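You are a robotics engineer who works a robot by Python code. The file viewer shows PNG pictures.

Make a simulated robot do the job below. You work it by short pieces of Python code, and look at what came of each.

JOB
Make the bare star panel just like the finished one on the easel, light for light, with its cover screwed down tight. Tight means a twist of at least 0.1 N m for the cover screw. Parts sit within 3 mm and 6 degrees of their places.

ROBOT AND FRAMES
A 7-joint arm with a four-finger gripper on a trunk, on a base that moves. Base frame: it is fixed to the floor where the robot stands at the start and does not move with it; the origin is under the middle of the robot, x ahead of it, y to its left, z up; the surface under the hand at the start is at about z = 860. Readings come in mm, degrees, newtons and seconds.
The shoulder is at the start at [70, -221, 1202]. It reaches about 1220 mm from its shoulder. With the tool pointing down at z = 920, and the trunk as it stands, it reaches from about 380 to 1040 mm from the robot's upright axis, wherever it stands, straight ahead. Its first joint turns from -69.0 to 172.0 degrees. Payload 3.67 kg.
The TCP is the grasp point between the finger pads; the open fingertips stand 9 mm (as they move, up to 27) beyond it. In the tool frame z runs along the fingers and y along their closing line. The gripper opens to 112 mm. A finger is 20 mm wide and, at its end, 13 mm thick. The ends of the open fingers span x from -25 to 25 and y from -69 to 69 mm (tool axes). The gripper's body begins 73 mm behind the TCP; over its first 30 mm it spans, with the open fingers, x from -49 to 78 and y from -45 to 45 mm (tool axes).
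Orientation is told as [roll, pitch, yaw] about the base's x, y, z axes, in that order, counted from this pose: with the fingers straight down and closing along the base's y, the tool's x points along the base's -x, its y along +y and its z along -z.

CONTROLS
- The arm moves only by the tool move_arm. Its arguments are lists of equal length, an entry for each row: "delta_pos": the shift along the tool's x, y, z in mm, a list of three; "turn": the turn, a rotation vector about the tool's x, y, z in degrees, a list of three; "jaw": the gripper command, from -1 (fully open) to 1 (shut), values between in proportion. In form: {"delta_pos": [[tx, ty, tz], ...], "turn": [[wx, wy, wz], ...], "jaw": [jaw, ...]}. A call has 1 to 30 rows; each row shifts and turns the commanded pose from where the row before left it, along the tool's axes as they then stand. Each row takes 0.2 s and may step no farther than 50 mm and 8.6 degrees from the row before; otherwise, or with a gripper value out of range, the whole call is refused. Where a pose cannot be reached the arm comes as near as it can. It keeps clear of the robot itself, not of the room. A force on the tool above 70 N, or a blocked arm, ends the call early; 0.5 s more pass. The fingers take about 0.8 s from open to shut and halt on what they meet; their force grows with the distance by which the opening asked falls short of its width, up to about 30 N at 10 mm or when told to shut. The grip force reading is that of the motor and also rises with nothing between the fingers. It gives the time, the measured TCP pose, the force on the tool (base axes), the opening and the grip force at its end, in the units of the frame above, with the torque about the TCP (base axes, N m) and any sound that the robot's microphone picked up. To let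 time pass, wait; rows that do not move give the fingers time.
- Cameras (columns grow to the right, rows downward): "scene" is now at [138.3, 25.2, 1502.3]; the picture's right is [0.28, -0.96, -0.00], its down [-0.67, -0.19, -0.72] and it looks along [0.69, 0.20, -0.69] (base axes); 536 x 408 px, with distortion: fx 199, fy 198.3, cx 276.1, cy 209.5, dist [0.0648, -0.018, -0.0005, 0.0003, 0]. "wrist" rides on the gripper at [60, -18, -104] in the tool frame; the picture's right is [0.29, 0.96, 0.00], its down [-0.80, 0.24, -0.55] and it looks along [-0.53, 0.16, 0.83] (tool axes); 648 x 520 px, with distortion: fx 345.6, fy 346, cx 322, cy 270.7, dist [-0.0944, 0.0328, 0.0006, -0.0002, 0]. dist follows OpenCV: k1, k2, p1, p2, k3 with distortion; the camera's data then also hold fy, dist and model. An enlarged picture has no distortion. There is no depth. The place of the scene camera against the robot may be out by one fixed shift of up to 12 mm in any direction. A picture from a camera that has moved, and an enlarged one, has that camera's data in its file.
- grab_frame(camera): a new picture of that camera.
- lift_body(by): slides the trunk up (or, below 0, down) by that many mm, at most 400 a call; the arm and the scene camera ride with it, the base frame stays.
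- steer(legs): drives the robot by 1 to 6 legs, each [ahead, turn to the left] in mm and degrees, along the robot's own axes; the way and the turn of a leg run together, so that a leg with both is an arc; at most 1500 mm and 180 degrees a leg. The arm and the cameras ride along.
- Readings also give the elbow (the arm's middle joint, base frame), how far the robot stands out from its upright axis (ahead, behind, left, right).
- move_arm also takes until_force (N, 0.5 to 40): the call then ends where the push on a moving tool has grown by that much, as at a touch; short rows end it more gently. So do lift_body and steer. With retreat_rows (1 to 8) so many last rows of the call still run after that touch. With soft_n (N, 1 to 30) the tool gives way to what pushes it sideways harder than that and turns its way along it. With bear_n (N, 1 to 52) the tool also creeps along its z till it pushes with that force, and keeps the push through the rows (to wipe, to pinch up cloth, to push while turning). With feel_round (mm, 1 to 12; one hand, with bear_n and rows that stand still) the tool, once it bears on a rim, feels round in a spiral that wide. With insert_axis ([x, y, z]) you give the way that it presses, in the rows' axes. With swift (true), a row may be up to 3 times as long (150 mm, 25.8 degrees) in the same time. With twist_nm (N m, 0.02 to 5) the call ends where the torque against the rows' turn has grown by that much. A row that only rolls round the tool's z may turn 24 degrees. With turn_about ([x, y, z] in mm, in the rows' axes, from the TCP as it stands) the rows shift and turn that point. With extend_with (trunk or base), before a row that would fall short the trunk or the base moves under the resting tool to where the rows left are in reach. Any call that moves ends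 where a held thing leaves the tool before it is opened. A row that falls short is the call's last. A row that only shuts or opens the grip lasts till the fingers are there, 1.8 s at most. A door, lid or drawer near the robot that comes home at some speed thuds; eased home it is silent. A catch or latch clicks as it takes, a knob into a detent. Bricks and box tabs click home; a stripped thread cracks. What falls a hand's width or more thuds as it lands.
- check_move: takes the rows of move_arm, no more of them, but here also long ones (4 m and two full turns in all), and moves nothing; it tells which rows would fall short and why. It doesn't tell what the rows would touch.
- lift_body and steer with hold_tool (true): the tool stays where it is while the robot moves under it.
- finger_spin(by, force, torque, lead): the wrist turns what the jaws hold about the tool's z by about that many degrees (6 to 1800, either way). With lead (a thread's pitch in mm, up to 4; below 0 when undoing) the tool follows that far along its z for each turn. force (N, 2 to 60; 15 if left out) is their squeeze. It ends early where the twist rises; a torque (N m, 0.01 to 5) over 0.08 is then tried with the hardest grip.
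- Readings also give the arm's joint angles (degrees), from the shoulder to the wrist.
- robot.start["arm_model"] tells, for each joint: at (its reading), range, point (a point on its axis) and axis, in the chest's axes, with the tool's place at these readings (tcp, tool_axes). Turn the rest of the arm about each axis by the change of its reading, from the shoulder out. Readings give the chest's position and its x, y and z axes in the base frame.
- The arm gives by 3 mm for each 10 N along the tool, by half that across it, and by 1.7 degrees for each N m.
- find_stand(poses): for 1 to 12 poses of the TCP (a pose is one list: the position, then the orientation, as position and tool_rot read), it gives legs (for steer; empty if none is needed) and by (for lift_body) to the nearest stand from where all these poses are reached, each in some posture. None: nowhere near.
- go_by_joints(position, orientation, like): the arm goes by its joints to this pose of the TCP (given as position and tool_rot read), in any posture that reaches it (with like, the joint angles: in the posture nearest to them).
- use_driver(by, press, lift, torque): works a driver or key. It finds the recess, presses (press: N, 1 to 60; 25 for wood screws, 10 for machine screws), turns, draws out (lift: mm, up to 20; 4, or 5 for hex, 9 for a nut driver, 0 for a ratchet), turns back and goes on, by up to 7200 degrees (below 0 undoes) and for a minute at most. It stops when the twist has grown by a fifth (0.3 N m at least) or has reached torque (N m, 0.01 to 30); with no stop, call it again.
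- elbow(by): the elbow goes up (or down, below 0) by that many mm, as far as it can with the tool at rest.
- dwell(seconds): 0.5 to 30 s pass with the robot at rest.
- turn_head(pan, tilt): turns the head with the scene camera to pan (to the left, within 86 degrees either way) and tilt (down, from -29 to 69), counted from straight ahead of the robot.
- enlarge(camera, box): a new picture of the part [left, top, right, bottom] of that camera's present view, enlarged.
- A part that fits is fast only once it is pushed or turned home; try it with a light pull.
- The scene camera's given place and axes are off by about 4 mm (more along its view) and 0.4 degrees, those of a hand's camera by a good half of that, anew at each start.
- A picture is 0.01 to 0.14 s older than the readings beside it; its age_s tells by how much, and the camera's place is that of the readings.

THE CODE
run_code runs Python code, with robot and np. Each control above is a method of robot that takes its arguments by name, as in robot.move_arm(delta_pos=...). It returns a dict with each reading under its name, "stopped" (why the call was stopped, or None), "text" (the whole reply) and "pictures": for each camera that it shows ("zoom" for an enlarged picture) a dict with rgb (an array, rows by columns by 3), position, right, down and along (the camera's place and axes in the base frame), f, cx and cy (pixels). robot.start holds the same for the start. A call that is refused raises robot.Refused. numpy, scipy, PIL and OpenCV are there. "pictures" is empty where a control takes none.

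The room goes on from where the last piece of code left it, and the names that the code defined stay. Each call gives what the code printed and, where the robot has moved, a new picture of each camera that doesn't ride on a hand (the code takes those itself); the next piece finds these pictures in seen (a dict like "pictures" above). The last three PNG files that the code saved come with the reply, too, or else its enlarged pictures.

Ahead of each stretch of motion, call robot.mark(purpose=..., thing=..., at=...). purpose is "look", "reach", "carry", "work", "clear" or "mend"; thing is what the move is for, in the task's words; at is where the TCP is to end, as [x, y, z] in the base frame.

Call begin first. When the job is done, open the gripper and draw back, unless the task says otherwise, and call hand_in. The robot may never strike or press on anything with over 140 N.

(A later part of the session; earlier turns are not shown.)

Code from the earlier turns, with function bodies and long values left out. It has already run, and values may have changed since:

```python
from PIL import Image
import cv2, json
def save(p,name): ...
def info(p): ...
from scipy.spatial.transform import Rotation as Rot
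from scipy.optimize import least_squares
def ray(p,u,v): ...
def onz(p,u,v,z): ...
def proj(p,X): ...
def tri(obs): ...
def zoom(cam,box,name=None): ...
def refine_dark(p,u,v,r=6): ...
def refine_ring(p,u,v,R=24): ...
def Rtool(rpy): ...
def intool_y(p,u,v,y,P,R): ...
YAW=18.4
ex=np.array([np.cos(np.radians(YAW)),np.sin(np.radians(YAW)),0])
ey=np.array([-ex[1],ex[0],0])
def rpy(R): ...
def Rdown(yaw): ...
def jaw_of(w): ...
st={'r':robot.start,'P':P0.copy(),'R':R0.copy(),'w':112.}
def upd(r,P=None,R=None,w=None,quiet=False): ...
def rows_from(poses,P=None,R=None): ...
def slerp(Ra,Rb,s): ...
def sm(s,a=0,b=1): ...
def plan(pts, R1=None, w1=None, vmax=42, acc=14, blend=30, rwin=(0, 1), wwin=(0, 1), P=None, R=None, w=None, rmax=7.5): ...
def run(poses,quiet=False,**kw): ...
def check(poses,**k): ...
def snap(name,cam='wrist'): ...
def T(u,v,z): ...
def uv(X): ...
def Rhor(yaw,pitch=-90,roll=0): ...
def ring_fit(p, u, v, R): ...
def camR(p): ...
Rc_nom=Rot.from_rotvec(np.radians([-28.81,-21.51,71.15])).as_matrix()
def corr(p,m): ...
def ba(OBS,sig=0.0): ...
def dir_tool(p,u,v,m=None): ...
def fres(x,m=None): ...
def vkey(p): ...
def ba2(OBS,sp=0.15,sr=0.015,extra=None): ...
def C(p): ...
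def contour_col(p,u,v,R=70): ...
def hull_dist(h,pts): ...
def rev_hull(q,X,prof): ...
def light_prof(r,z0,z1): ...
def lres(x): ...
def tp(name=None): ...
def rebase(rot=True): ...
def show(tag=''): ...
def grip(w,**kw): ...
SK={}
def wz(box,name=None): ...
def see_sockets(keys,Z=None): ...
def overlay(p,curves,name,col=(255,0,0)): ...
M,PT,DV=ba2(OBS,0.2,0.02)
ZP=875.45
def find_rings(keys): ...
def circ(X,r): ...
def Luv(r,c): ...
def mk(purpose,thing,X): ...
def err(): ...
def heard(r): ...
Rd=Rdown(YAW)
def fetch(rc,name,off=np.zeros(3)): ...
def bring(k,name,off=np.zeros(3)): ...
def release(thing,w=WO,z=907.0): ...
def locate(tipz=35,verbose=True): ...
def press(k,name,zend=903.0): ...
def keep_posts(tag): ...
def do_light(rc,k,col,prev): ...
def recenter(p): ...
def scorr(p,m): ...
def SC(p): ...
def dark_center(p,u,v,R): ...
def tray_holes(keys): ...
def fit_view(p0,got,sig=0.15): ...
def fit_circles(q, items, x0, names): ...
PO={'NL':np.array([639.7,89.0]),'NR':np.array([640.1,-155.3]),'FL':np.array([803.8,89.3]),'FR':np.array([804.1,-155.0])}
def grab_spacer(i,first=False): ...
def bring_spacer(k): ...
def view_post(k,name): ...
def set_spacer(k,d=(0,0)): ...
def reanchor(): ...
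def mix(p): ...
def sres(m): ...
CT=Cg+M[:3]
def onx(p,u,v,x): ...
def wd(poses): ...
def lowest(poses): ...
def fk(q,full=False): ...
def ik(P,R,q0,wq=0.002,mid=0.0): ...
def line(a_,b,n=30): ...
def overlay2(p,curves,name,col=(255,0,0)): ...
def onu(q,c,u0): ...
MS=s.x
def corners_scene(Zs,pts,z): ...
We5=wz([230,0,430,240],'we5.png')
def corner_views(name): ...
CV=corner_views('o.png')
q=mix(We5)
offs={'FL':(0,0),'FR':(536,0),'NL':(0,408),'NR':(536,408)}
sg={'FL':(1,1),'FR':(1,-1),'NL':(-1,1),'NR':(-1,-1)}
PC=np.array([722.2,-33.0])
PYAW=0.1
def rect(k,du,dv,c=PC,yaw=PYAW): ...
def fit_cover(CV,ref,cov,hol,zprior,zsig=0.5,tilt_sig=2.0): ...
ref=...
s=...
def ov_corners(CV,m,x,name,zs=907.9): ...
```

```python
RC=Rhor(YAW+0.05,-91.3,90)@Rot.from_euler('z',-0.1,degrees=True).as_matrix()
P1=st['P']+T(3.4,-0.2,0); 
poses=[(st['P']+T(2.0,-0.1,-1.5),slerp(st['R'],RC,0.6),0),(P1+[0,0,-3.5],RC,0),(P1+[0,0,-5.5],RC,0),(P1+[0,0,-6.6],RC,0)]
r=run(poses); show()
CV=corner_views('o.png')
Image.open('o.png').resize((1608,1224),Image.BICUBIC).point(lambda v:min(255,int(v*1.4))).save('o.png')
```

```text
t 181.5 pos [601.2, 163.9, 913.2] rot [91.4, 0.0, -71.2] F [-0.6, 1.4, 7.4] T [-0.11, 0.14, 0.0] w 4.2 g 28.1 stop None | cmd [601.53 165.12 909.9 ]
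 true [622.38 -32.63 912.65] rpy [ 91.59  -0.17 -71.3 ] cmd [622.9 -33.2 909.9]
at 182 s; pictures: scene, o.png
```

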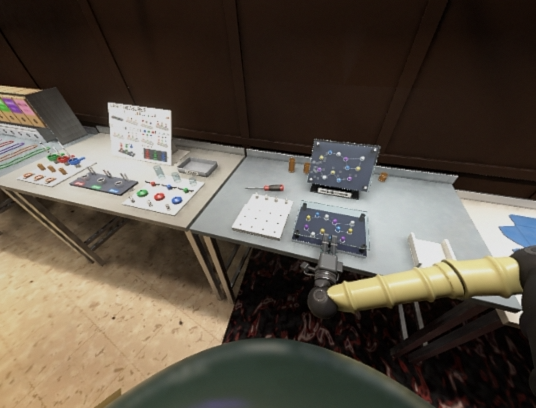

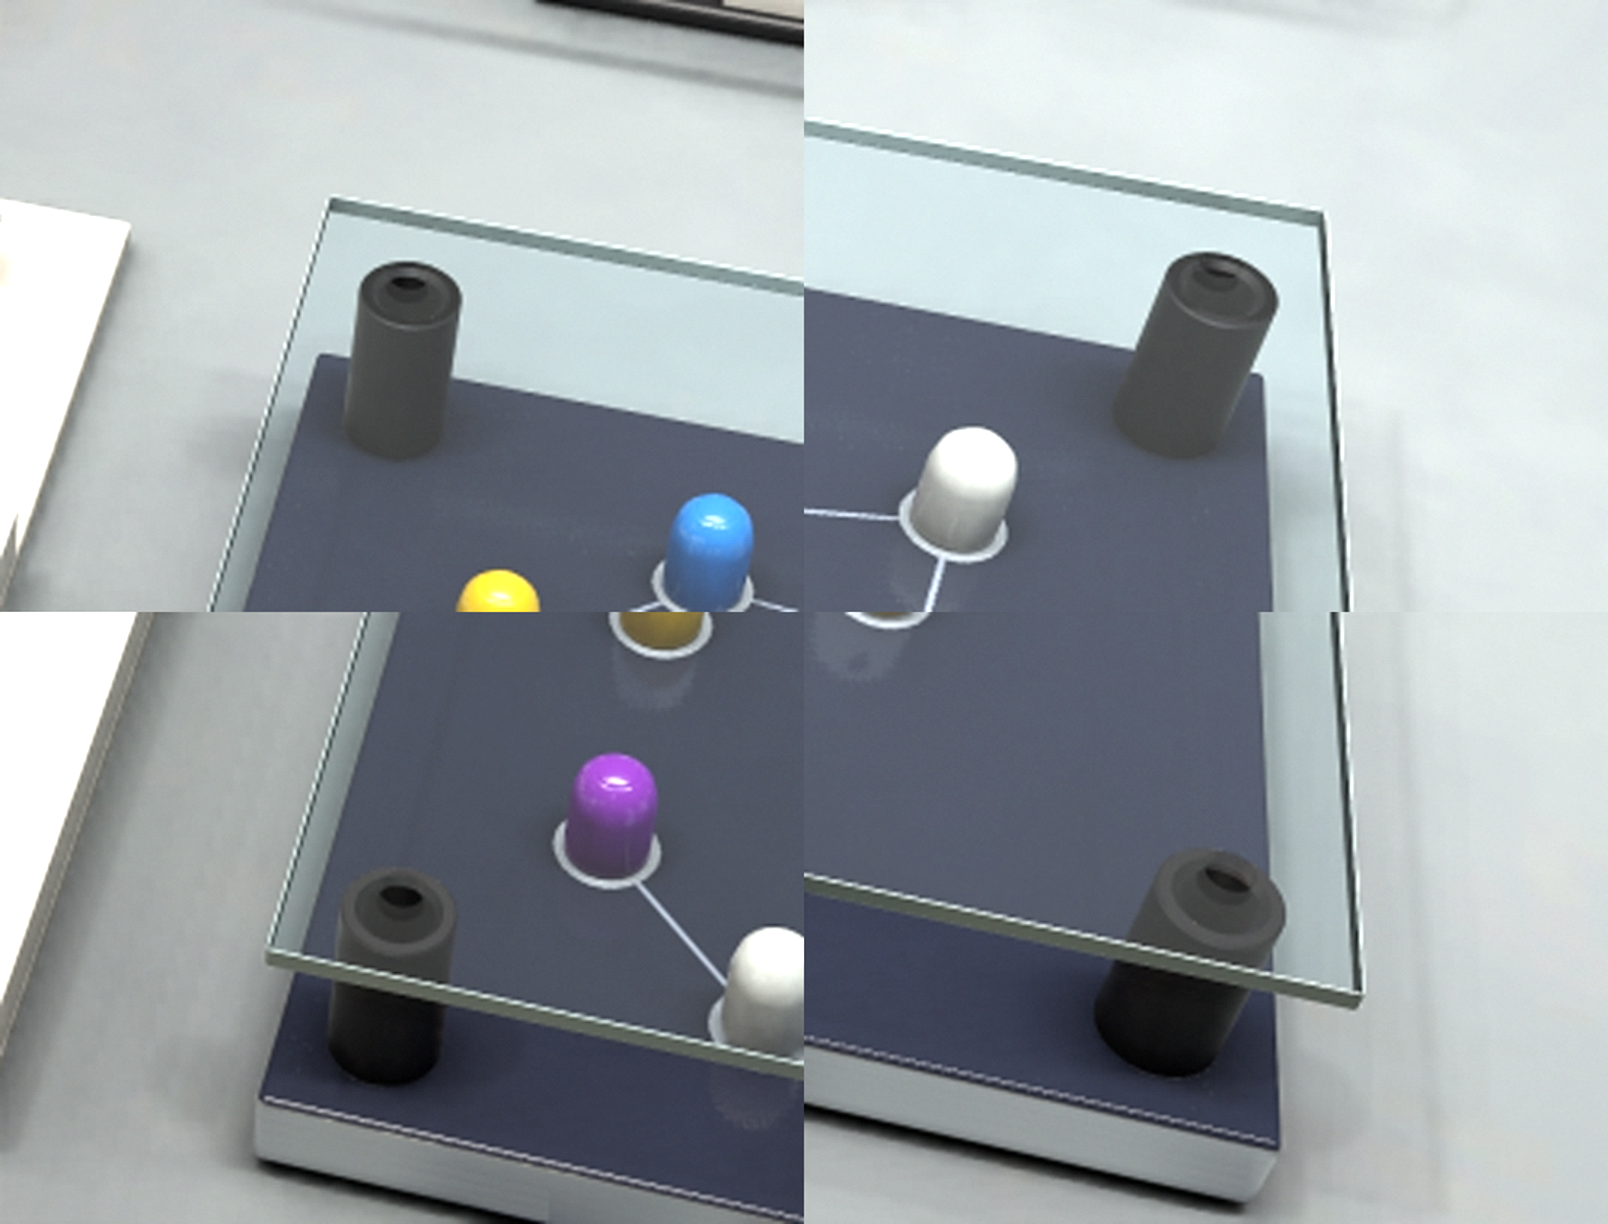

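```python
Fs=[];Ts=[]
for i in range(8):
    r_=robot.grab_frame(camera='wrist'); 
    if 'wrist_force' in r_: Fs.append(r_['wrist_force']);Ts.append(r_['torque'])
print(list(r_.keys())); 
if Fs: print(np.array(Fs),np.array(Ts))
tp('w20'); We6=wz([200,120,370,380],'we6.png'); We7=wz([230,0,430,240],'we7.png')
```

```text
['stopped', 'text', 'taken', 'pictures']
at 182 s; pictures: w20.png, we6.png, we7.png
```

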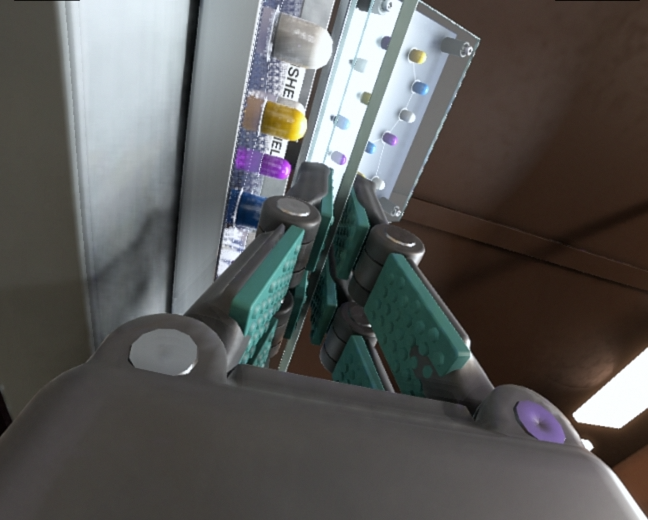

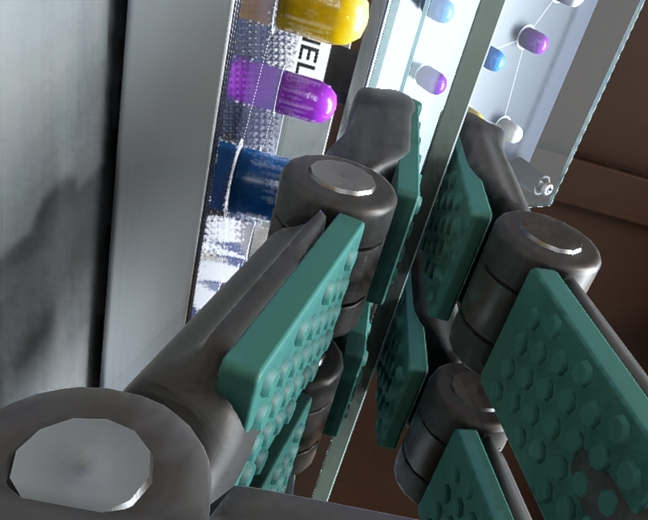

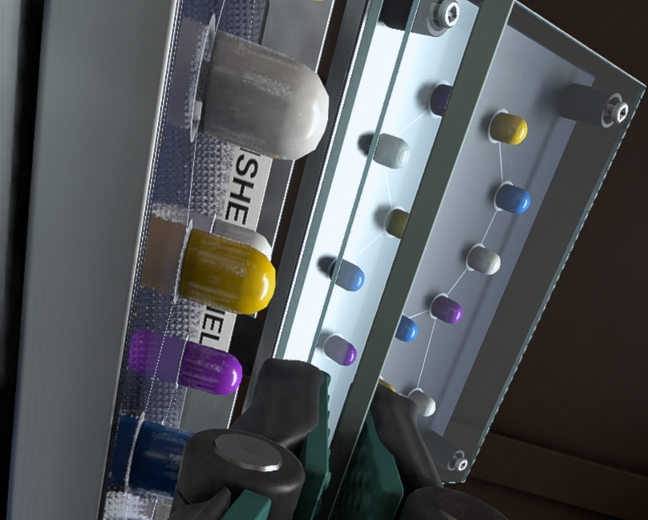

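```python
def side_fit(p,obs,edge):
    def res(dv):
        q=corr(p,M+dv); out=[]
        for X,c in obs: out+=list((proj(q,X)-c)/2.0)
        for c in edge: out.append((onu(q,c,622.2)[2]-ZP)/0.3)
        return np.array(out+list(dv[:3]/1.5)+list(dv[3:]/0.1))
    s=least_squares(res,np.zeros(6),loss='soft_l1'); print(s.x,s.fun.round(1)); return corr(p,M+s.x)
q=side_fit(We7,[(T(*SK['B2'],ZP),(203,78)),(T(*SK['B3'],ZP),(184,258)),(T(*SK['A4'],ZP),(182,356)),(T(*SK['B4'],ZP),(134,452))],[(172,0),(100,515)])
for k,c in (('B2',(328,112)),('B3',(274,286)),('A4',(242,378))): print(k,'top',onu(q,c,SK[k][0]))
Rt=camR(q)@(Rot.from_rotvec(np.radians(M[3:])).as_matrix()@Rc_nom).T; print('TCP',uv(q['position']-Rt@CT))
for c in [(516,2),(484,2),(392,350),(365,350)]: print('near',onu(q,c,623))
for c in [(383,2),(371,2),(287,355),(277,355)]: print('far?',onu(q,c,823))
We8=wz([325,0,385,60],'we8.png')
r=robot.dwell(seconds=0.5); print(r['text'])
```

```text
[-0.7  -1.32 -1.01  0.06 -0.05  0.03] [-0.2 -0.7 -0.8  0.4 -0.9  2.1 -0.6 -0.3 -4.4 -0.2 -0.5 -0.9 -0.7  0.6 -0.5  0.3]
B2 top [659.88  30.87 897.05]
B3 top [688.1   -4.15 896.83]
A4 top [756.26 -48.91 897.03]
TCP [621.39 -33.45 911.15]
near [623.    47.32 913.43]
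near [623.    46.18 909.73]
near [623.     4.44 913.78]
near [623.     3.27 909.83]
far? [823.    68.66 913.73]
far? [823.    67.45 909.81]
far? [823.   -55.04 915.31]
far? [823.   -56.27 911.15]
time_s: 182.0
position: [601.2, 163.9, 913.2]
tool_rot: [91.4, 0.0, -71.2]
wrist_force: [-0.5, 0.0, 7.2]
mean force: [-0.87, -0.15, 6.81]
torque: [-0.08, 0.07, 0.0]
gripper_width: 4.2
grasp_force: 28.2
joint angles: [77.8, 30.6, 57.4, 130.1, -29.6, 107.9, 21.4]
elbow: [635.0, -274.6, 1093.4]
trunk travel left (down, up): [-659.0, 181.0]
robot x, y, heading: [2.1, -1.9, 18.2]
stands out: [649.0, 280.0, 300.0, 551.0]
chest position: [0.0, 0.3, 1214.1]
chest axes: [[0.95, 0.3123, 0.0002], [-0.3123, 0.95, 0.0003], [-0.0001, -0.0004, 1.0]]
head pan, tilt: [16.1, 43.9]
at 182 s; pictures: scene, we8.png
```

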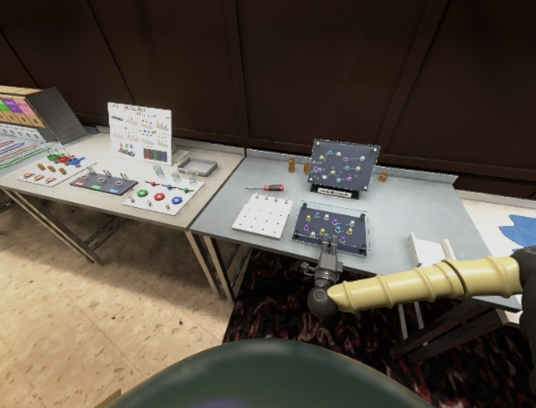

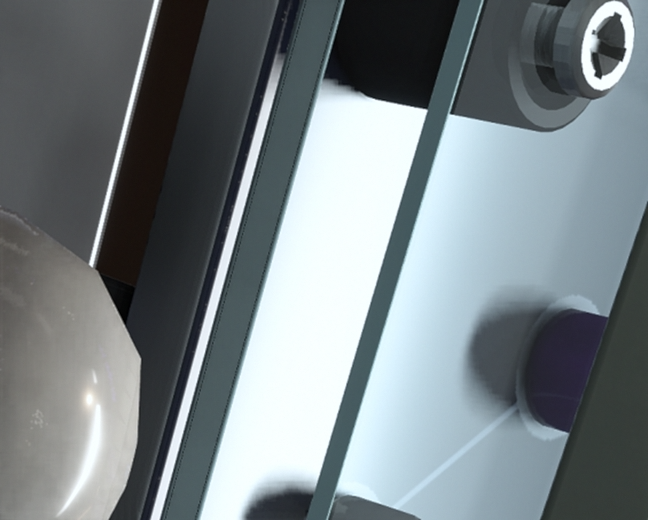

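```python
h=lambda c:((c[0]+.5)/1.5-.5,(c[1]+.5)/1.5-.5)
def mkref(cs,rings):
    return [(k,T(*rect(k,100,140),ZP),h(c)) for k,c in cs.items()]+[(k,T(*SK[s_],ZP),h(c)) for (k,s_),c in rings.items()]
ref=mkref({'FL':(318,354),'FR':(1265,373),'NL':(257,1101),'NR':(1283,1148)},{('FL','A2'):(703,590),('FR','A7'):(953,524),('NL','B1'):(607,851)})
cov={k:h(c) for k,c in {'FL':(330,198),'FR':(1324,212),'NL':(266,951),'NR':(1364,995)}.items()}
hol={k:h(c) for k,c in {'FL':(408,283),'FR':(1219,270),'NL':(401,896),'NR':(1228,878)}.items()}
s=fit_cover(CV,ref,cov,hol,913.5,0.2,0.1); print(s.fun.round(1))
s=fit_cover(CV,ref,cov,hol,913.7,0.4,1.0); print(s.fun.round(1))
```

```text
cam [-3.74  7.16  0.61  0.39 -0.32 -0.12] cover near-mid/top [623.47 -32.87 913.64] roll,pitch,yaw [-0.   -0.1   0.37] max res 1.8
FL hole-post [0.7  1.15 2.06]
FR hole-post [1.84 1.15 2.07]
NL hole-post [0.7  0.38 1.76]
NR hole-post [1.84 0.39 1.78]
[ 0.7 -1.   0.8  0.1  0.2  1.   1.6  1.8 -1.8 -1.1 -0.9 -0.7 -1.4 -0.5  0.4 -0.1  0.4  0.1  1.5 -0.6 -0.6 -0.7  0.   1.  -1.   0.1  0.3  1.  -0.7
  0.4  0.3  0.8  1.   0.8  0.1  0.6  0.7 -0.  -1. ]
cam [-3.75  8.12 -0.18  0.45 -0.33 -0.12] cover near-mid/top [622.78 -32.86 914.12] roll,pitch,yaw [ 0.02 -0.22  0.37] max res 1.7
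FL hole-post [0.01 1.19 2.95]
FR hole-post [1.17 1.19 2.86]
NL hole-post [0.01 0.4  2.33]
NR hole-post [1.18 0.41 2.24]
[ 0.9 -0.5  0.4  0.3  0.6  0.6  1.3  1.2 -1.7 -0.8 -1.2 -0.6 -1.2 -0.5  0.3 -0.4  0.7 -0.2  1.3 -0.4 -0.5 -0.5 -0.   0.7 -0.8 -0.1  0.2  1.2 -0.6
  0.6  0.3  1.3  0.6  1.1  0.   0.6  1.1  0.  -0.2]
at 182 s; pictures: none, as the robot has not moved
```

```python
RC2=Rot.from_euler('z',-0.27,degrees=True).as_matrix()@RC
P1=st['P']+T(-1.1,-0.3,0)
mk('carry','cover',P1+[0,0,2])
r=run([(st['P']+T(-0.3,-0.1,3.2),slerp(RC,RC2,0.3),0),(P1+[0,0,3.4],RC2,0),(P1+[0,0,2.0],RC2,0)]); show()
CV=corner_views('o.png')
Image.open('o.png').resize((1608,1224),Image.BICUBIC).point(lambda v:min(255,int(v*1.4))).save('o.png')
```

```text
t 182.8 pos [600.7, 163.6, 913.2] rot [91.3, 0.0, -71.9] F [-0.8, 0.2, 2.8] T [-0.13, 0.08, 0.05] w 4.2 g 28.2 stop None | cmd [600.59 164.48 911.9 ]
 true [622.75 -33.44 912.84] rpy [ 91.31  -0.07 -71.77] cmd [621.8 -33.5 911.9]
at 183 s; pictures: scene, o.png
```

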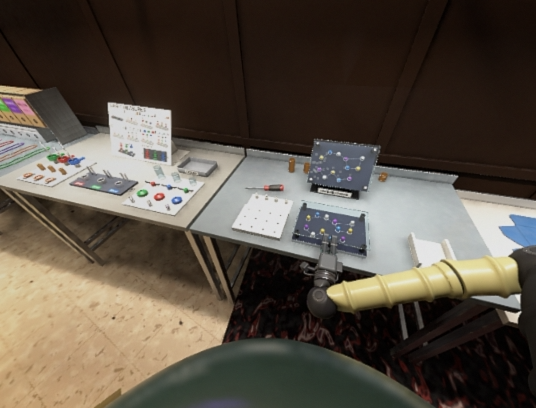

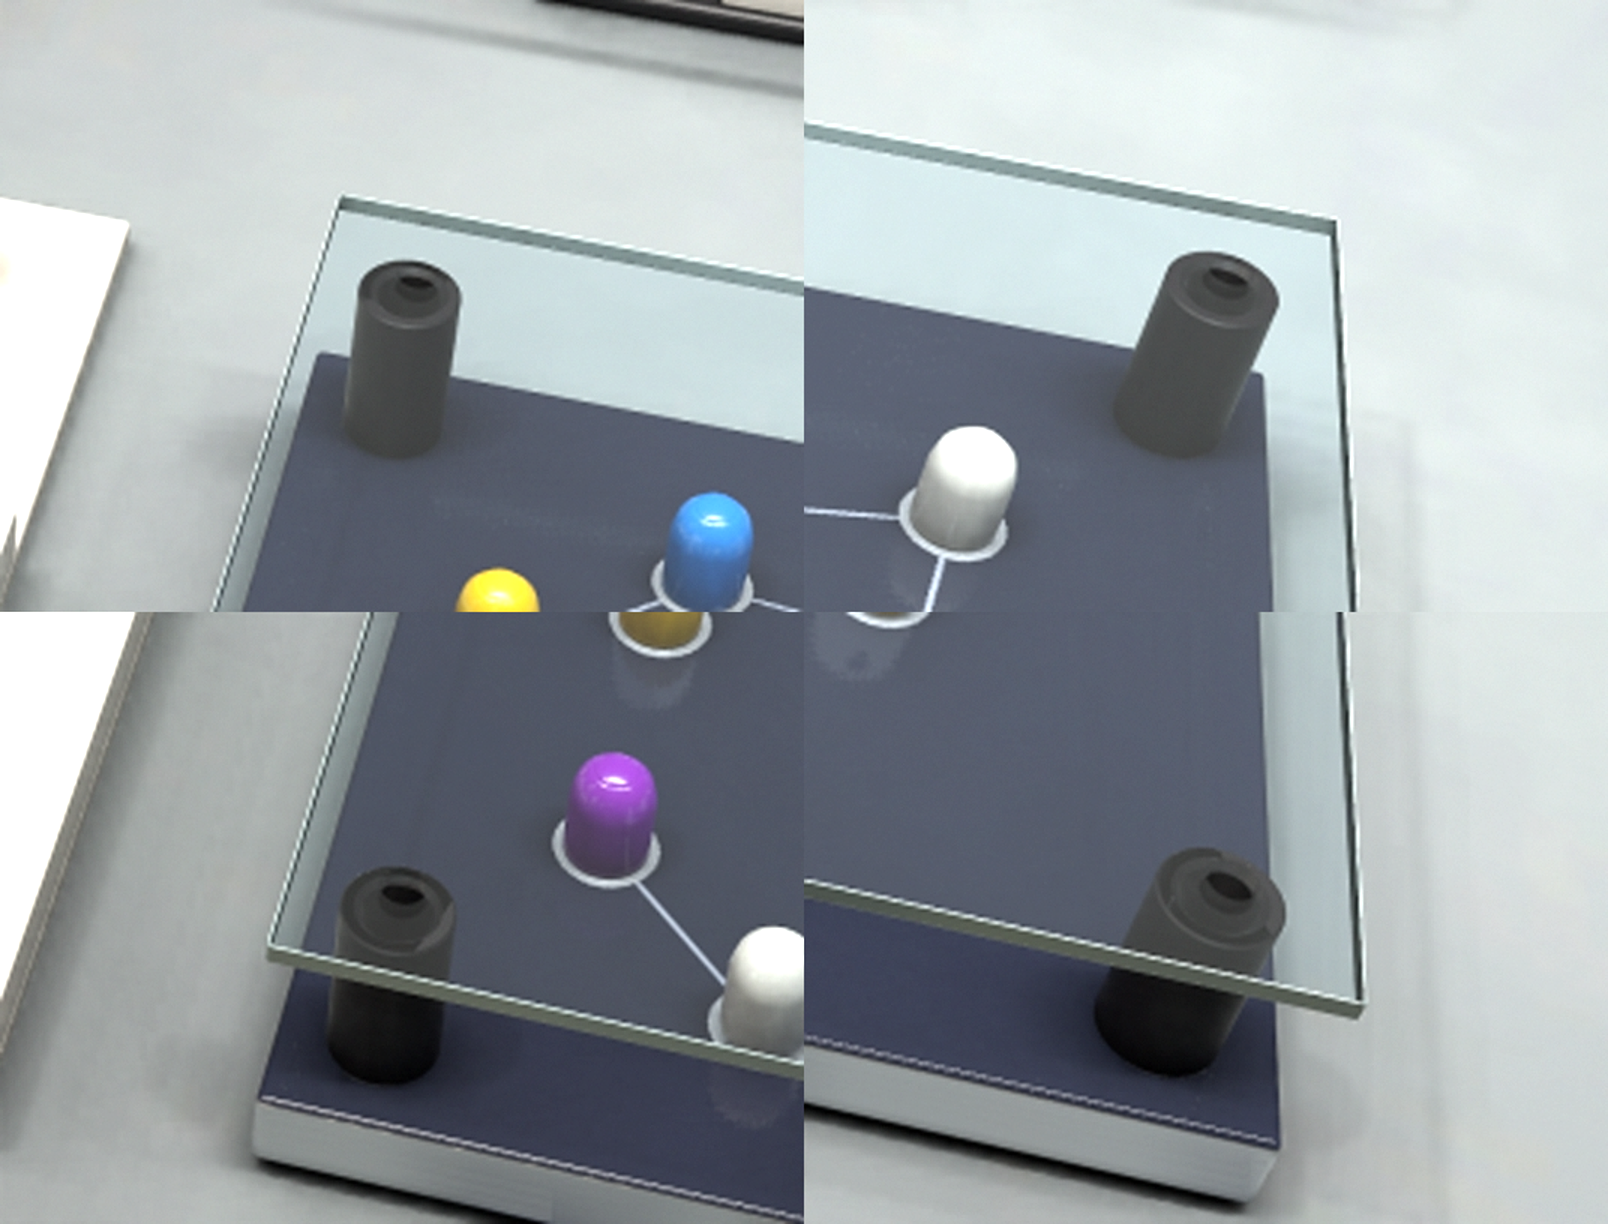

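```python
ref=mkref({'FL':(318,353),'FR':(1265,373),'NL':(256,1100),'NR':(1283,1147)},{('FL','A2'):(702,589),('FR','A7'):(953,523),('NL','B1'):(606,850)})
cov={k:h(c) for k,c in {'FL':(341,195),'FR':(1337,220),'NL':(267,946),'NR':(1365,1004)}.items()}
hol={k:h(c) for k,c in {'FL':(417,282),'FR':(1229,276),'NL':(403,893),'NR':(1229,885)}.items()}
s=fit_cover(CV,ref,cov,hol,913.6,0.2,0.1); print(s.fun.round(1))
```

```text
cam [-3.56  7.27  0.32  0.39 -0.34 -0.15] cover near-mid/top [623.01 -32.98 913.73] roll,pitch,yaw [-0.01 -0.12 -0.14] max res 2.2
FL hole-post [ 1.34 -0.58  2.19]
FR hole-post [ 0.3  -0.58  2.24]
NL hole-post [1.34 0.12 1.84]
NR hole-post [0.3  0.12 1.89]
[ 0.6 -1.   0.8 -0.2  0.3  1.   1.2  2.2 -1.4 -1.  -1.  -0.4 -1.1 -0.4  0.1  0.2 -0.1 -0.3  1.4 -0.6 -0.7 -0.9  0.4  0.4 -0.5  0.5  0.1  0.6 -0.3
  0.7  0.4  0.9  0.8  0.8  0.   0.5  0.6 -0.1 -1.2]
at 183 s; pictures: none, as the robot has not moved
```

```python
SCR={3:np.array([837.0,183.5]),2:np.array([837.2,233.5]),1:np.array([837.0,283.8]),0:np.array([837.2,333.7])}
qn=np.array(st['r']['joint angles'])
for Pa,Pb in [(T(585,-10,1010),T(800,165,1010)),(T(590,0,1040),T(780,160,1020))]:
    qa,e=ik(Pa,RC2,qn); print('from',qa.round(0),round(e,2))
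    for yaw in (0,60,90):
      for g0 in ([115,0,45,85,-45,-55,60-yaw],):
        qb,e=ik(Pb,Rdown(YAW+yaw),np.array(g0,float),wq=0.01)
        ps=[(*fk(qa+(qb-qa)*f),20) for f in np.linspace(0,1,11)]
        print(yaw,qb.round(0),round(e,2),[uv(p[0]).round(0).tolist() for p in ps[::2]],lowest(ps))
poses=plan([T(583,-33.5,912.5),T(583,-25,960),T(690,80,1010),T(837,183.5,990),T(837,183.5,940)],Rd,12,P=st['P'],vmax=42,acc=10,blend=40,rwin=(0.2,0.85))
print(len(poses),check(poses[:30]),lowest(poses))
```

```text
from [ 81.  29.  65. 139. -24. 115.  12.] 0.0
0 [119.  -2.  47.  77. -46. -61.  56.] 0.0 [[585.0, -10.0, 1010.0], [645.0, 150.0, 1008.0], [667.0, 262.0, 982.0], [692.0, 298.0, 943.0], [741.0, 255.0, 936.0], [800.0, 165.0, 1010.0]] [973, 960, 959, 955, 934, 925, 903, 891, 897, 926, 982]
60 [119.  -2.  47.  77. -46. -61.  -4.] 0.0 [[585.0, -10.0, 1010.0], [645.0, 150.0, 1008.0], [667.0, 262.0, 982.0], [692.0, 298.0, 943.0], [741.0, 255.0, 936.0], [800.0, 165.0, 1010.0]] [973, 966, 965, 925, 910, 899, 898, 887, 893, 924, 982]
90 [119.  -2.  47.  77. -46. -61. -34.] 0.0 [[585.0, -10.0, 1010.0], [645.0, 150.0, 1008.0], [667.0, 262.0, 982.0], [692.0, 298.0, 943.0], [741.0, 255.0, 936.0], [800.0, 165.0, 1010.0]] [973, 968, 964, 917, 903, 895, 897, 890, 897, 926, 982]
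from [ 82.  28.  69. 140. -20. 115.  10.] 0.0
0 [121.  -1.  47.  81. -46. -60.  57.] 0.0 [[590.0, -0.0, 1040.0], [642.0, 160.0, 1044.0], [655.0, 273.0, 1020.0], [672.0, 308.0, 975.0], [718.0, 260.0, 956.0], [780.0, 160.0, 1020.0]] [1003, 993, 993, 988, 981, 959, 936, 918, 917, 941, 992]
60 [121.  -1.  47.  81. -46. -60.  -3.] 0.0 [[590.0, -0.0, 1040.0], [642.0, 160.0, 1044.0], [655.0, 273.0, 1020.0], [672.0, 308.0, 975.0], [718.0, 260.0, 956.0], [780.0, 160.0, 1020.0]] [1003, 998, 1001, 978, 946, 933, 928, 913, 914, 939, 992]
90 [121.  -1.  47.  81. -46. -60. -33.] 0.0 [[590.0, -0.0, 1040.0], [642.0, 160.0, 1044.0], [655.0, 273.0, 1020.0], [672.0, 308.0, 975.0], [718.0, 260.0, 956.0], [780.0, 160.0, 1020.0]] [1003, 1001, 1000, 954, 938, 927, 926, 917, 917, 941, 992]
31 every row is in reach [875, 875, 876, 882, 896, 911, 923, 931, 937, 943, 948, 951, 954, 957, 960, 962, 963, 962, 962, 962, 962, 962, 963, 963, 962, 957, 945, 931, 921, 915, 913]
at 183 s; pictures: scene
```

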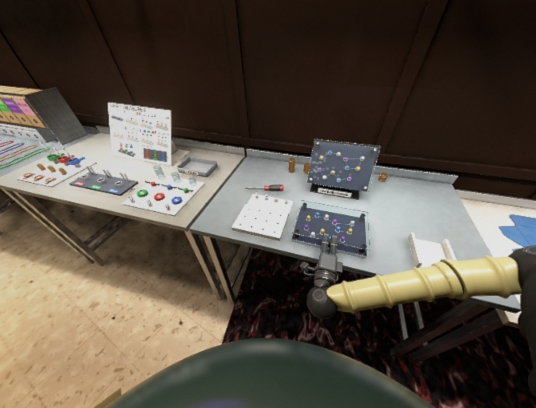

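```python
import inspect
def plan(pts,R1=None,w1=None,vmax=42,acc=14,blend=30,rwin=(0,1),wwin=(0,1),P=None,R=None,w=None,rmax=7.5):
    P=st['P'] if P is None else P; R=st['R'] if R is None else R; w=st['w'] if w is None else w
    R1=R if R1 is None else R1; w1=w if w1 is None else w1
    pts=[np.array(P,float)]+[np.array(p,float) for p in pts]
    bl=[blend]*len(pts) if np.isscalar(blend) else [0]+list(blend)
    dense=[pts[0]]
    for i in range(1,len(pts)-1):
        a_,b,c=pts[i-1],pts[i],pts[i+1]; la=np.linalg.norm(b-a_); lc=np.linalg.norm(c-b)
        ra=min(bl[i],la*(0.5 if i>1 else 0.8)); rc=min(bl[i],lc*(0.5 if i<len(pts)-2 else 0.8))
        p0=b+(a_-b)/la*ra; p2=b+(c-b)/lc*rc
        for t in np.linspace(0,1,15): dense.append((1-t)**2*p0+2*t*(1-t)*b+t*t*p2)
    dense.append(pts[-1]); dense=np.array(dense)
    s=np.r_[0,np.cumsum(np.linalg.norm(np.diff(dense,axis=0),axis=1))]; L=s[-1]
    for n in range(1,200):
        k=np.arange(n); v=np.minimum(np.minimum((k+.6)*acc,(n-k-.4)*acc),vmax)
        if v.sum()<L: continue
        f=np.cumsum(v)/v.sum(); tt=(k+1)/n
        Rs=[slerp(R,R1,0.5*sm(x,*rwin)+0.5*np.clip((x-rwin[0])/(rwin[1]-rwin[0]),0,1)) for x in tt]
        d=[np.degrees(Rot.from_matrix(a_.T@b).magnitude()) for a_,b in zip([R]+Rs[:-1],Rs)]
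        if max(d)<=rmax: break
    return [(np.array([np.interp(f[i]*L,s,dense[:,j]) for j in range(3)]),Rs[i],w+(w1-w)*float(np.clip((tt[i]-wwin[0])/(wwin[1]-wwin[0]),0,1))) for i in range(n)]
Po=st['P']+[0,0,0.6]; u0=uv(Po)
poses=plan([T(574,u0[1],u0[2]-0.6),T(578,-25,965),T(690,80,1005),T(*SCR[3],990),T(*SCR[3],940)],Rd,16,P=Po,w=10,vmax=42,acc=9,blend=[12,30,50,35],rwin=(0.22,0.88),wwin=(0.5,0.9),rmax=8.4)
print(len(poses),check(poses[:30])); print([uv(p[0]).round(0).tolist() for p in poses[:10]])
if len(poses)<=30:
    mk('clear','cover',T(580,u0[1],u0[2])); r=run([(Po,st['R'],10)])
    if abs(r['gripper_width']-10)<2.5 and np.linalg.norm(r['wrist_force'])<2.5:
        mk('reach','cover screw',T(*SCR[3],915)); r=run(poses); print(r['text']); show()
        tp('w21'); Vs=wz([270,150,390,290],'vs.png'); Vs['chain']=st['P'].copy()
        CV=corner_views('o.png'); Image.open('o.png').resize((1608,1224),Image.BICUBIC).point(lambda v:min(255,int(v*1.4))).save('o.png')
```

```text
28 every row is in reach
[[619.0, -34.0, 912.0], [612.0, -33.0, 912.0], [601.0, -33.0, 912.0], [586.0, -33.0, 912.0], [575.0, -32.0, 924.0], [577.0, -28.0, 943.0], [583.0, -21.0, 960.0], [595.0, -9.0, 971.0], [609.0, 4.0, 976.0], [623.0, 17.0, 981.0]]
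t 184.0 pos [599.3, 163.2, 913.6] rot [91.4, 0.2, -71.7] F [0.3, 0.6, 0.4] T [-0.01, -0.02, 0.02] w 10.1 g 0.1 stop None | cmd [600.59 164.48 912.5 ]
t 189.8 pos [736.2, 437.9, 941.5] rot [0.0, 0.3, 18.4] F [-0.3, 0.2, -0.1] T [0.03, 0.0, 0.01] w 15.3 g 0.0 stop None | cmd [736.29 438.32 940.  ]
time_s: 189.8
position: [736.2, 437.9, 941.5]
tool_rot: [0.0, 0.3, 18.4]
wrist_force: [-0.3, 0.2, -0.1]
torque: [0.03, 0.0, 0.01]
gripper_width: 15.3
grasp_force: 0.0
joint angles: [96.0, 3.2, 73.8, 68.0, 102.0, 77.8, -117.5]
elbow: [625.3, -20.9, 1254.7]
joints allow a turn about the tool's z of: [310.0, -50.0]
trunk travel left (down, up): [-659.0, 181.0]
robot x, y, heading: [2.1, -1.9, 18.2]
stands out: [896.0, 280.0, 300.0, 305.0]
chest position: [-0.3, -0.1, 1212.7]
chest axes: [[0.9499, 0.3124, -0.0003], [-0.3124, 0.9499, 0.0001], [0.0003, 0.0, 1.0]]
head pan, tilt: [16.1, 43.9]
 true [837.91 184.03 940.55] rpy [ 0.06  0.26 18.52] cmd [837.  183.5 940. ]
at 190 s; pictures: scene, w21.png, vs.png, o.png
```

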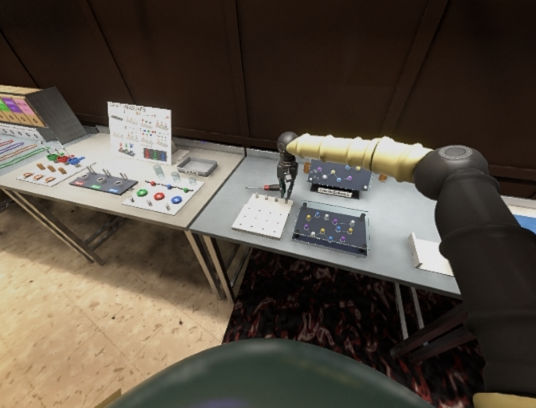

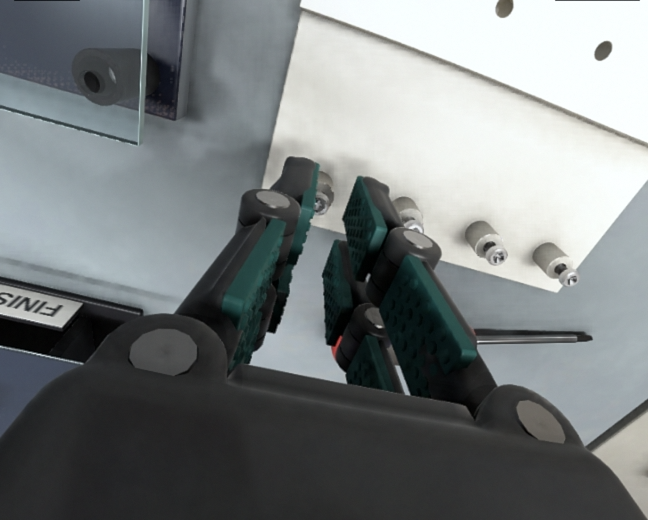

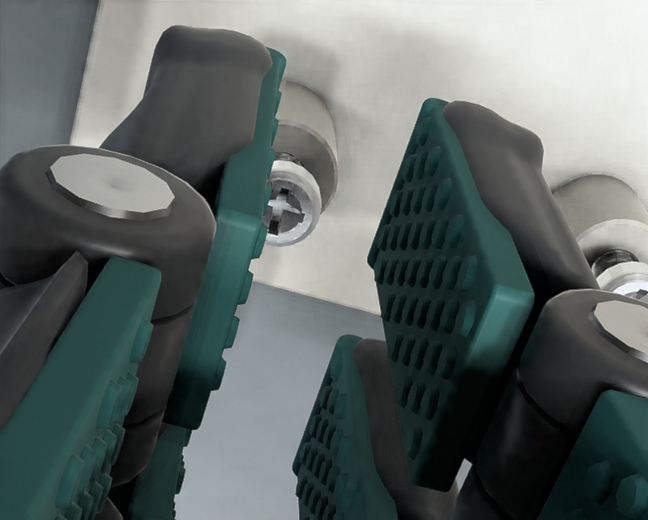

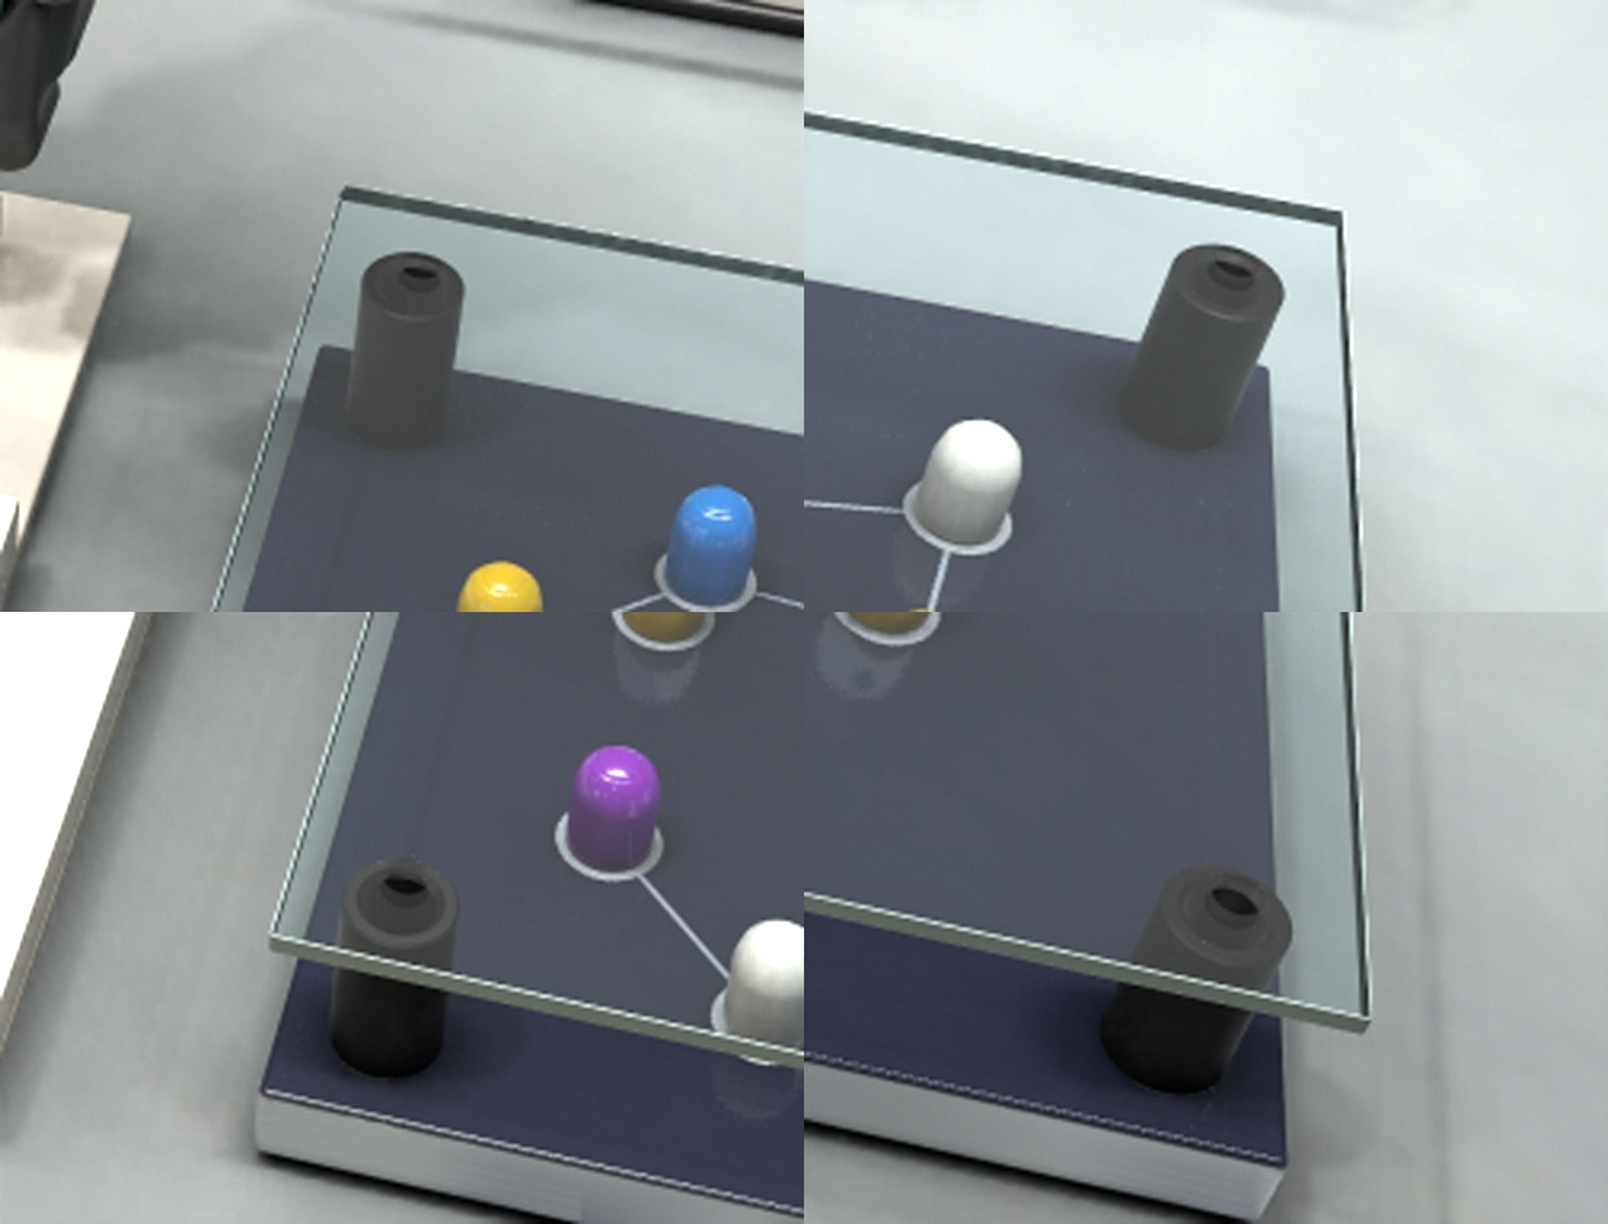

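```python
st['R']=Rtool([0.03,0.27,18.48])
Cw=wz([55,30,195,150],'cw.png')
p0,got=tray_holes([(2,0),(2,1),(2,2)]); m21,e21=fit_view(p0,got)
q=corr(Vs,m21)
x=fit_circles(q,[([(321,205),(285,246),(310,233),(316,182)],lambda x:(x[0],x[1],891.4,5.4)),([(285,160),(305,168)],lambda x:(x[0],x[1],888.4,5.4)),
   ([(338,170),(315,132),(285,122),(330,200)],lambda x:(x[2],x[3],x[4],8.0)),([(285,82),(315,93),(333,120)],lambda x:(x[2],x[3],863.5,8.0))],[837,183,837,183,881],'u v hu hv zh'.split())
print(uv(st['P']+e21))
```

```text
n 1 read-chain [0.92 0.55 0.55] seen-chain [0.25 0.9  0.8 ] rms 0.6
{'u': 837.72, 'v': 183.45, 'hu': 837.75, 'hv': 183.26, 'zh': 880.76} max 0.34
[837.25 184.4  940.8 ]
at 190 s; pictures: cw.png
```

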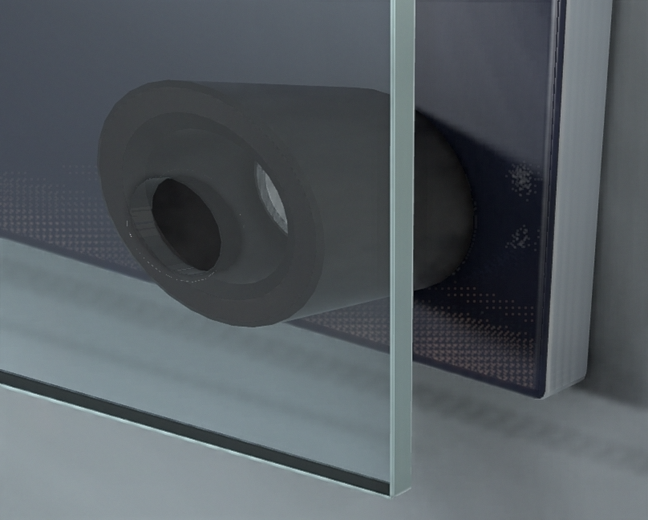

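```python
q=corr(Cw,m21)
print('panel corner',uv(onz(q,543,398,ZP)),'cover corner',uv(onz(q,391,495,913.6)),uv(onz(q,411,487,909.6)),'hole',uv(onz(q,173,229,913.6)),uv(onz(q,199,222,909.6)))
st['P']=st['P']+e21
g=np.array([837.7,183.4]); ZG=914.3
mk('reach','cover screw',T(*g,ZG))
r=run(plan([T(*g,930),T(*g,ZG)],Rd,16,vmax=10,acc=6,blend=4),until_force=6); show()
Vs=wz([270,150,390,290],'vs.png')
r=grip(0); r=grip(0); show()
Vs2=wz([270,150,390,290],'vs2.png')
px=proj(SC(seen['scene']),T(*g,890)); G5=zoom('scene',[px[0]-12,px[1]-10,px[0]+13,px[1]+9],'g5.png')
```

```text
panel corner [822.   107.63 875.45] cover corner [824.79 106.99 913.6 ] [824.9  107.13 909.6 ] hole [807.05  88.8  913.6 ] [806.74  88.78 909.6 ]
t 191.4 pos [736.6, 437.5, 913.1] rot [0.2, -0.2, 18.3] F [-0.6, -0.1, 0.5] T [-0.06, -0.02, -0.03] w 15.3 g 0.1 stop None | cmd [736.98 438.44 914.3 ]
 true [835.68 183.15 912.98] rpy [ 0.21 -0.39 18.46] cmd [837.7 183.4 914.3]
t 192.0 pos [737.5, 437.5, 913.9] rot [0.2, -0.2, 18.4] F [0.0, 0.5, 0.0] T [-0.06, 0.04, 0.02] w 0.0 g 22.7 stop None | cmd [736.98 438.44 914.3 ]
t 192.3 pos [737.7, 437.4, 913.6] rot [0.2, -0.2, 18.3] F [0.3, 0.1, -1.3] T [0.0, 0.02, -0.01] w 0.0 g 22.4 stop None | cmd [736.98 438.44 914.3 ]
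 true [837.91 183.49 913.15] rpy [ 0.16 -0.29 18.52] cmd [837.7 183.4 914.3]
at 192 s; pictures: scene, vs.png, vs2.png, g5.png
```

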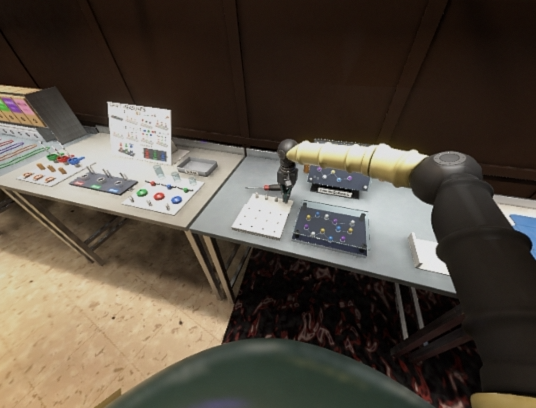

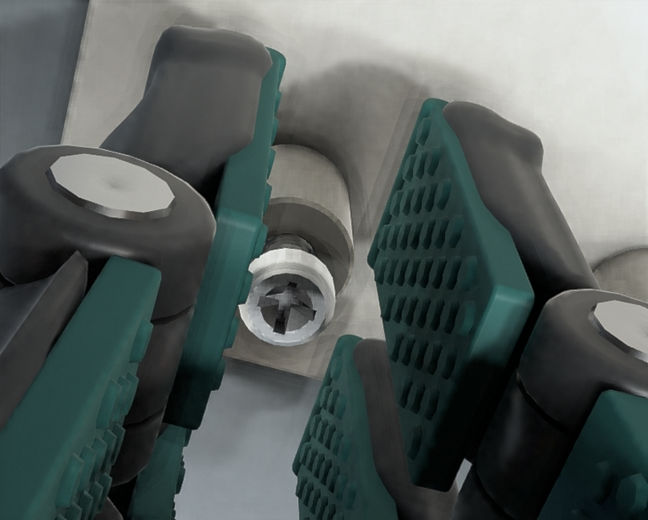

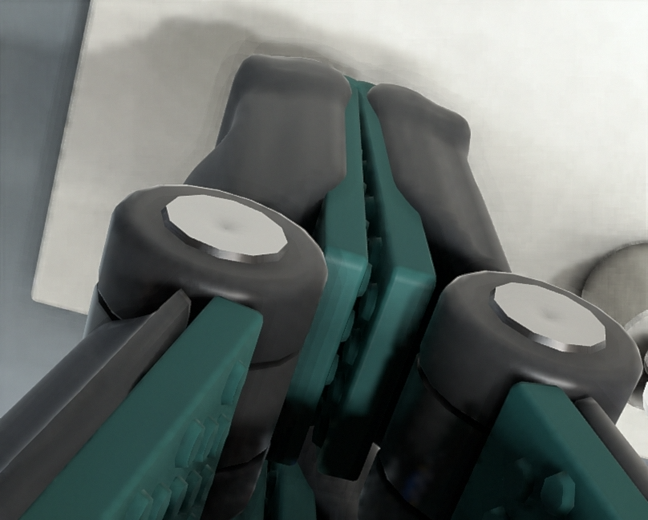

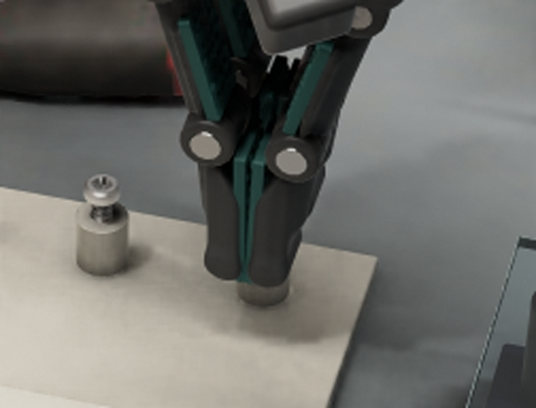

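```python
ref=mkref({'FL':(322,345),'FR':(1270,367),'NL':(261,1092),'NR':(1289,1167)},{('FL','A2'):(706,582),('FR','A7'):(957,517),('NL','B1'):(609,844)})
cov={k:h(c) for k,c in {'FL':(345,186),'FR':(1342,211),'NL':(271,938),'NR':(1371,1020)}.items()}
hol={k:h(c) for k,c in {'FL':(421,273),'FR':(1234,269),'NL':(405,884),'NR':(1235,902)}.items()}
s=fit_cover(CV,ref,cov,hol,913.6,0.2,0.1); mS=s.x[:6]
qs=scorr(CV['FL'],mS); qw=corr(Cw,m21)
for nm,a_,b in [('panel corner',(322,345),(543,398)),('cover corner',(345,186),(391,495)),('hole mid',(421,273),(186,225.5)),('spacer top',(412,286),(211,203))]:
    X,e=tri([(qs,*h(a_)),(qw,*b)]); print(nm,uv(X),e)
print(uv(onz(qw,211,203,909.6)))
im=Cw['rgb'].copy(); im=np.clip(im*1.6,0,255).astype(np.uint8)
for X,r_ in ((T(*rect('FL',82,122),891.3),5.5),(T(*rect('FL',82,122),ZP),9.45),(T(*rect('FL',82,122),909.6),9.45),(T(*rect('FL',82,122),913.6),4)):
    cv2.polylines(im,[np.round(proj(qw,circ(X,r_))*16).astype(np.int32)],True,(255,0,0),1,cv2.LINE_AA,4)
Image.fromarray(im).save('o.png')
```

```text
cam [-4.19  6.84 -0.2   0.35 -0.31 -0.18] cover near-mid/top [623.22 -32.83 913.76] roll,pitch,yaw [-0.02 -0.17 -0.15] max res 1.7
FL hole-post [ 1.55 -0.44  2.34]
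FR hole-post [ 0.5  -0.44  2.42]
NL hole-post [1.55 0.26 1.87]
NR hole-post [0.5  0.26 1.95]
panel corner [822.18 107.38 874.89] [0.06, 0.06]
cover corner [824.95 106.8  913.21] [0.02, 0.02]
hole mid [806.85  88.81 911.41] [0.14, 0.14]
spacer top [804.81  89.99 909.6 ] [0.08, 0.08]
[804.86  89.91 909.6 ]
at 192 s; pictures: o.png
```

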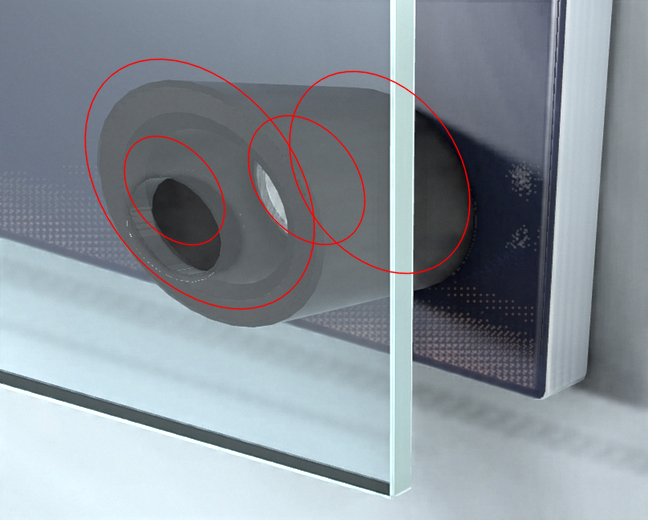

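```python
mk('work','cover screw',st['P']-[0,0,3])
P_=st['P'].copy()
r=run([(P_-[0,0,1.5],st['R'],0),(P_-[0,0,3],st['R'],0),(P_-[0,0,3],st['R'],0),(P_-[0,0,3],st['R'],0)]); print(r.get('mean force')); show()
```

```text
t 193.2 pos [738.8, 438.7, 913.2] rot [0.2, -0.2, 18.3] F [-0.1, 0.2, 4.9] T [0.03, 0.05, -0.04] w 0.0 g 22.6 stop None | cmd [736.98 438.44 911.3 ]
[-0.44, -0.17, 4.38]
 true [838.39 182.36 911.91] rpy [ 0.23 -0.22 18.41] cmd [837.7 183.4 911.3]
at 193 s; pictures: scene
```

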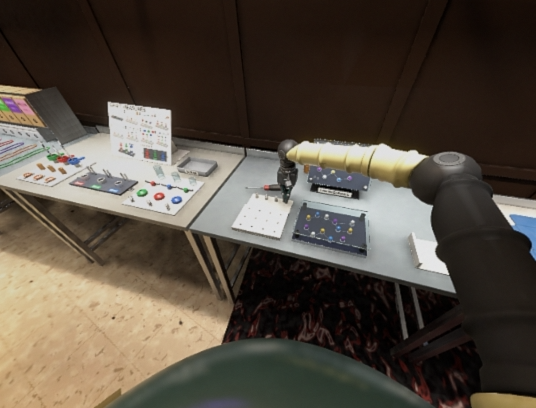

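```python
Vs3=wz([270,150,390,290],'vs3.png')
A=cv2.cvtColor(Vs2['rgb'],cv2.COLOR_RGB2GRAY).astype(np.float32); B=cv2.cvtColor(Vs3['rgb'],cv2.COLOR_RGB2GRAY).astype(np.float32)
for (y0,y1,x0_,x1) in [(250,330,10,80),(230,290,580,645),(50,130,230,460)]:
    t=A[y0:y1,x0_:x1]; m=cv2.matchTemplate(np.pad(B,12,mode='edge')[y0:y1+24,x0_:x1+24],t,cv2.TM_CCOEFF_NORMED); i=np.unravel_index(m.argmax(),m.shape); print(np.array(i)-12,m.max())
q=C(Vs2); X=onz(q,33,299,863.5); print(proj(q,X+[0,0,1.0])-[33,299],proj(q,X+ex)-[33,299],proj(q,X+ey)-[33,299]); X=onz(q,610,255,863.5); print(proj(q,X+[0,0,1.0])-[610,255])
```

```text
[2 0] 0.9956785
[2 3] 0.99316424
[0 0] 0.99937934
[-1.23  3.36] [-1.32  6.22] [7.2  1.89]
[1.56 3.21]
at 193 s; pictures: vs3.png
```

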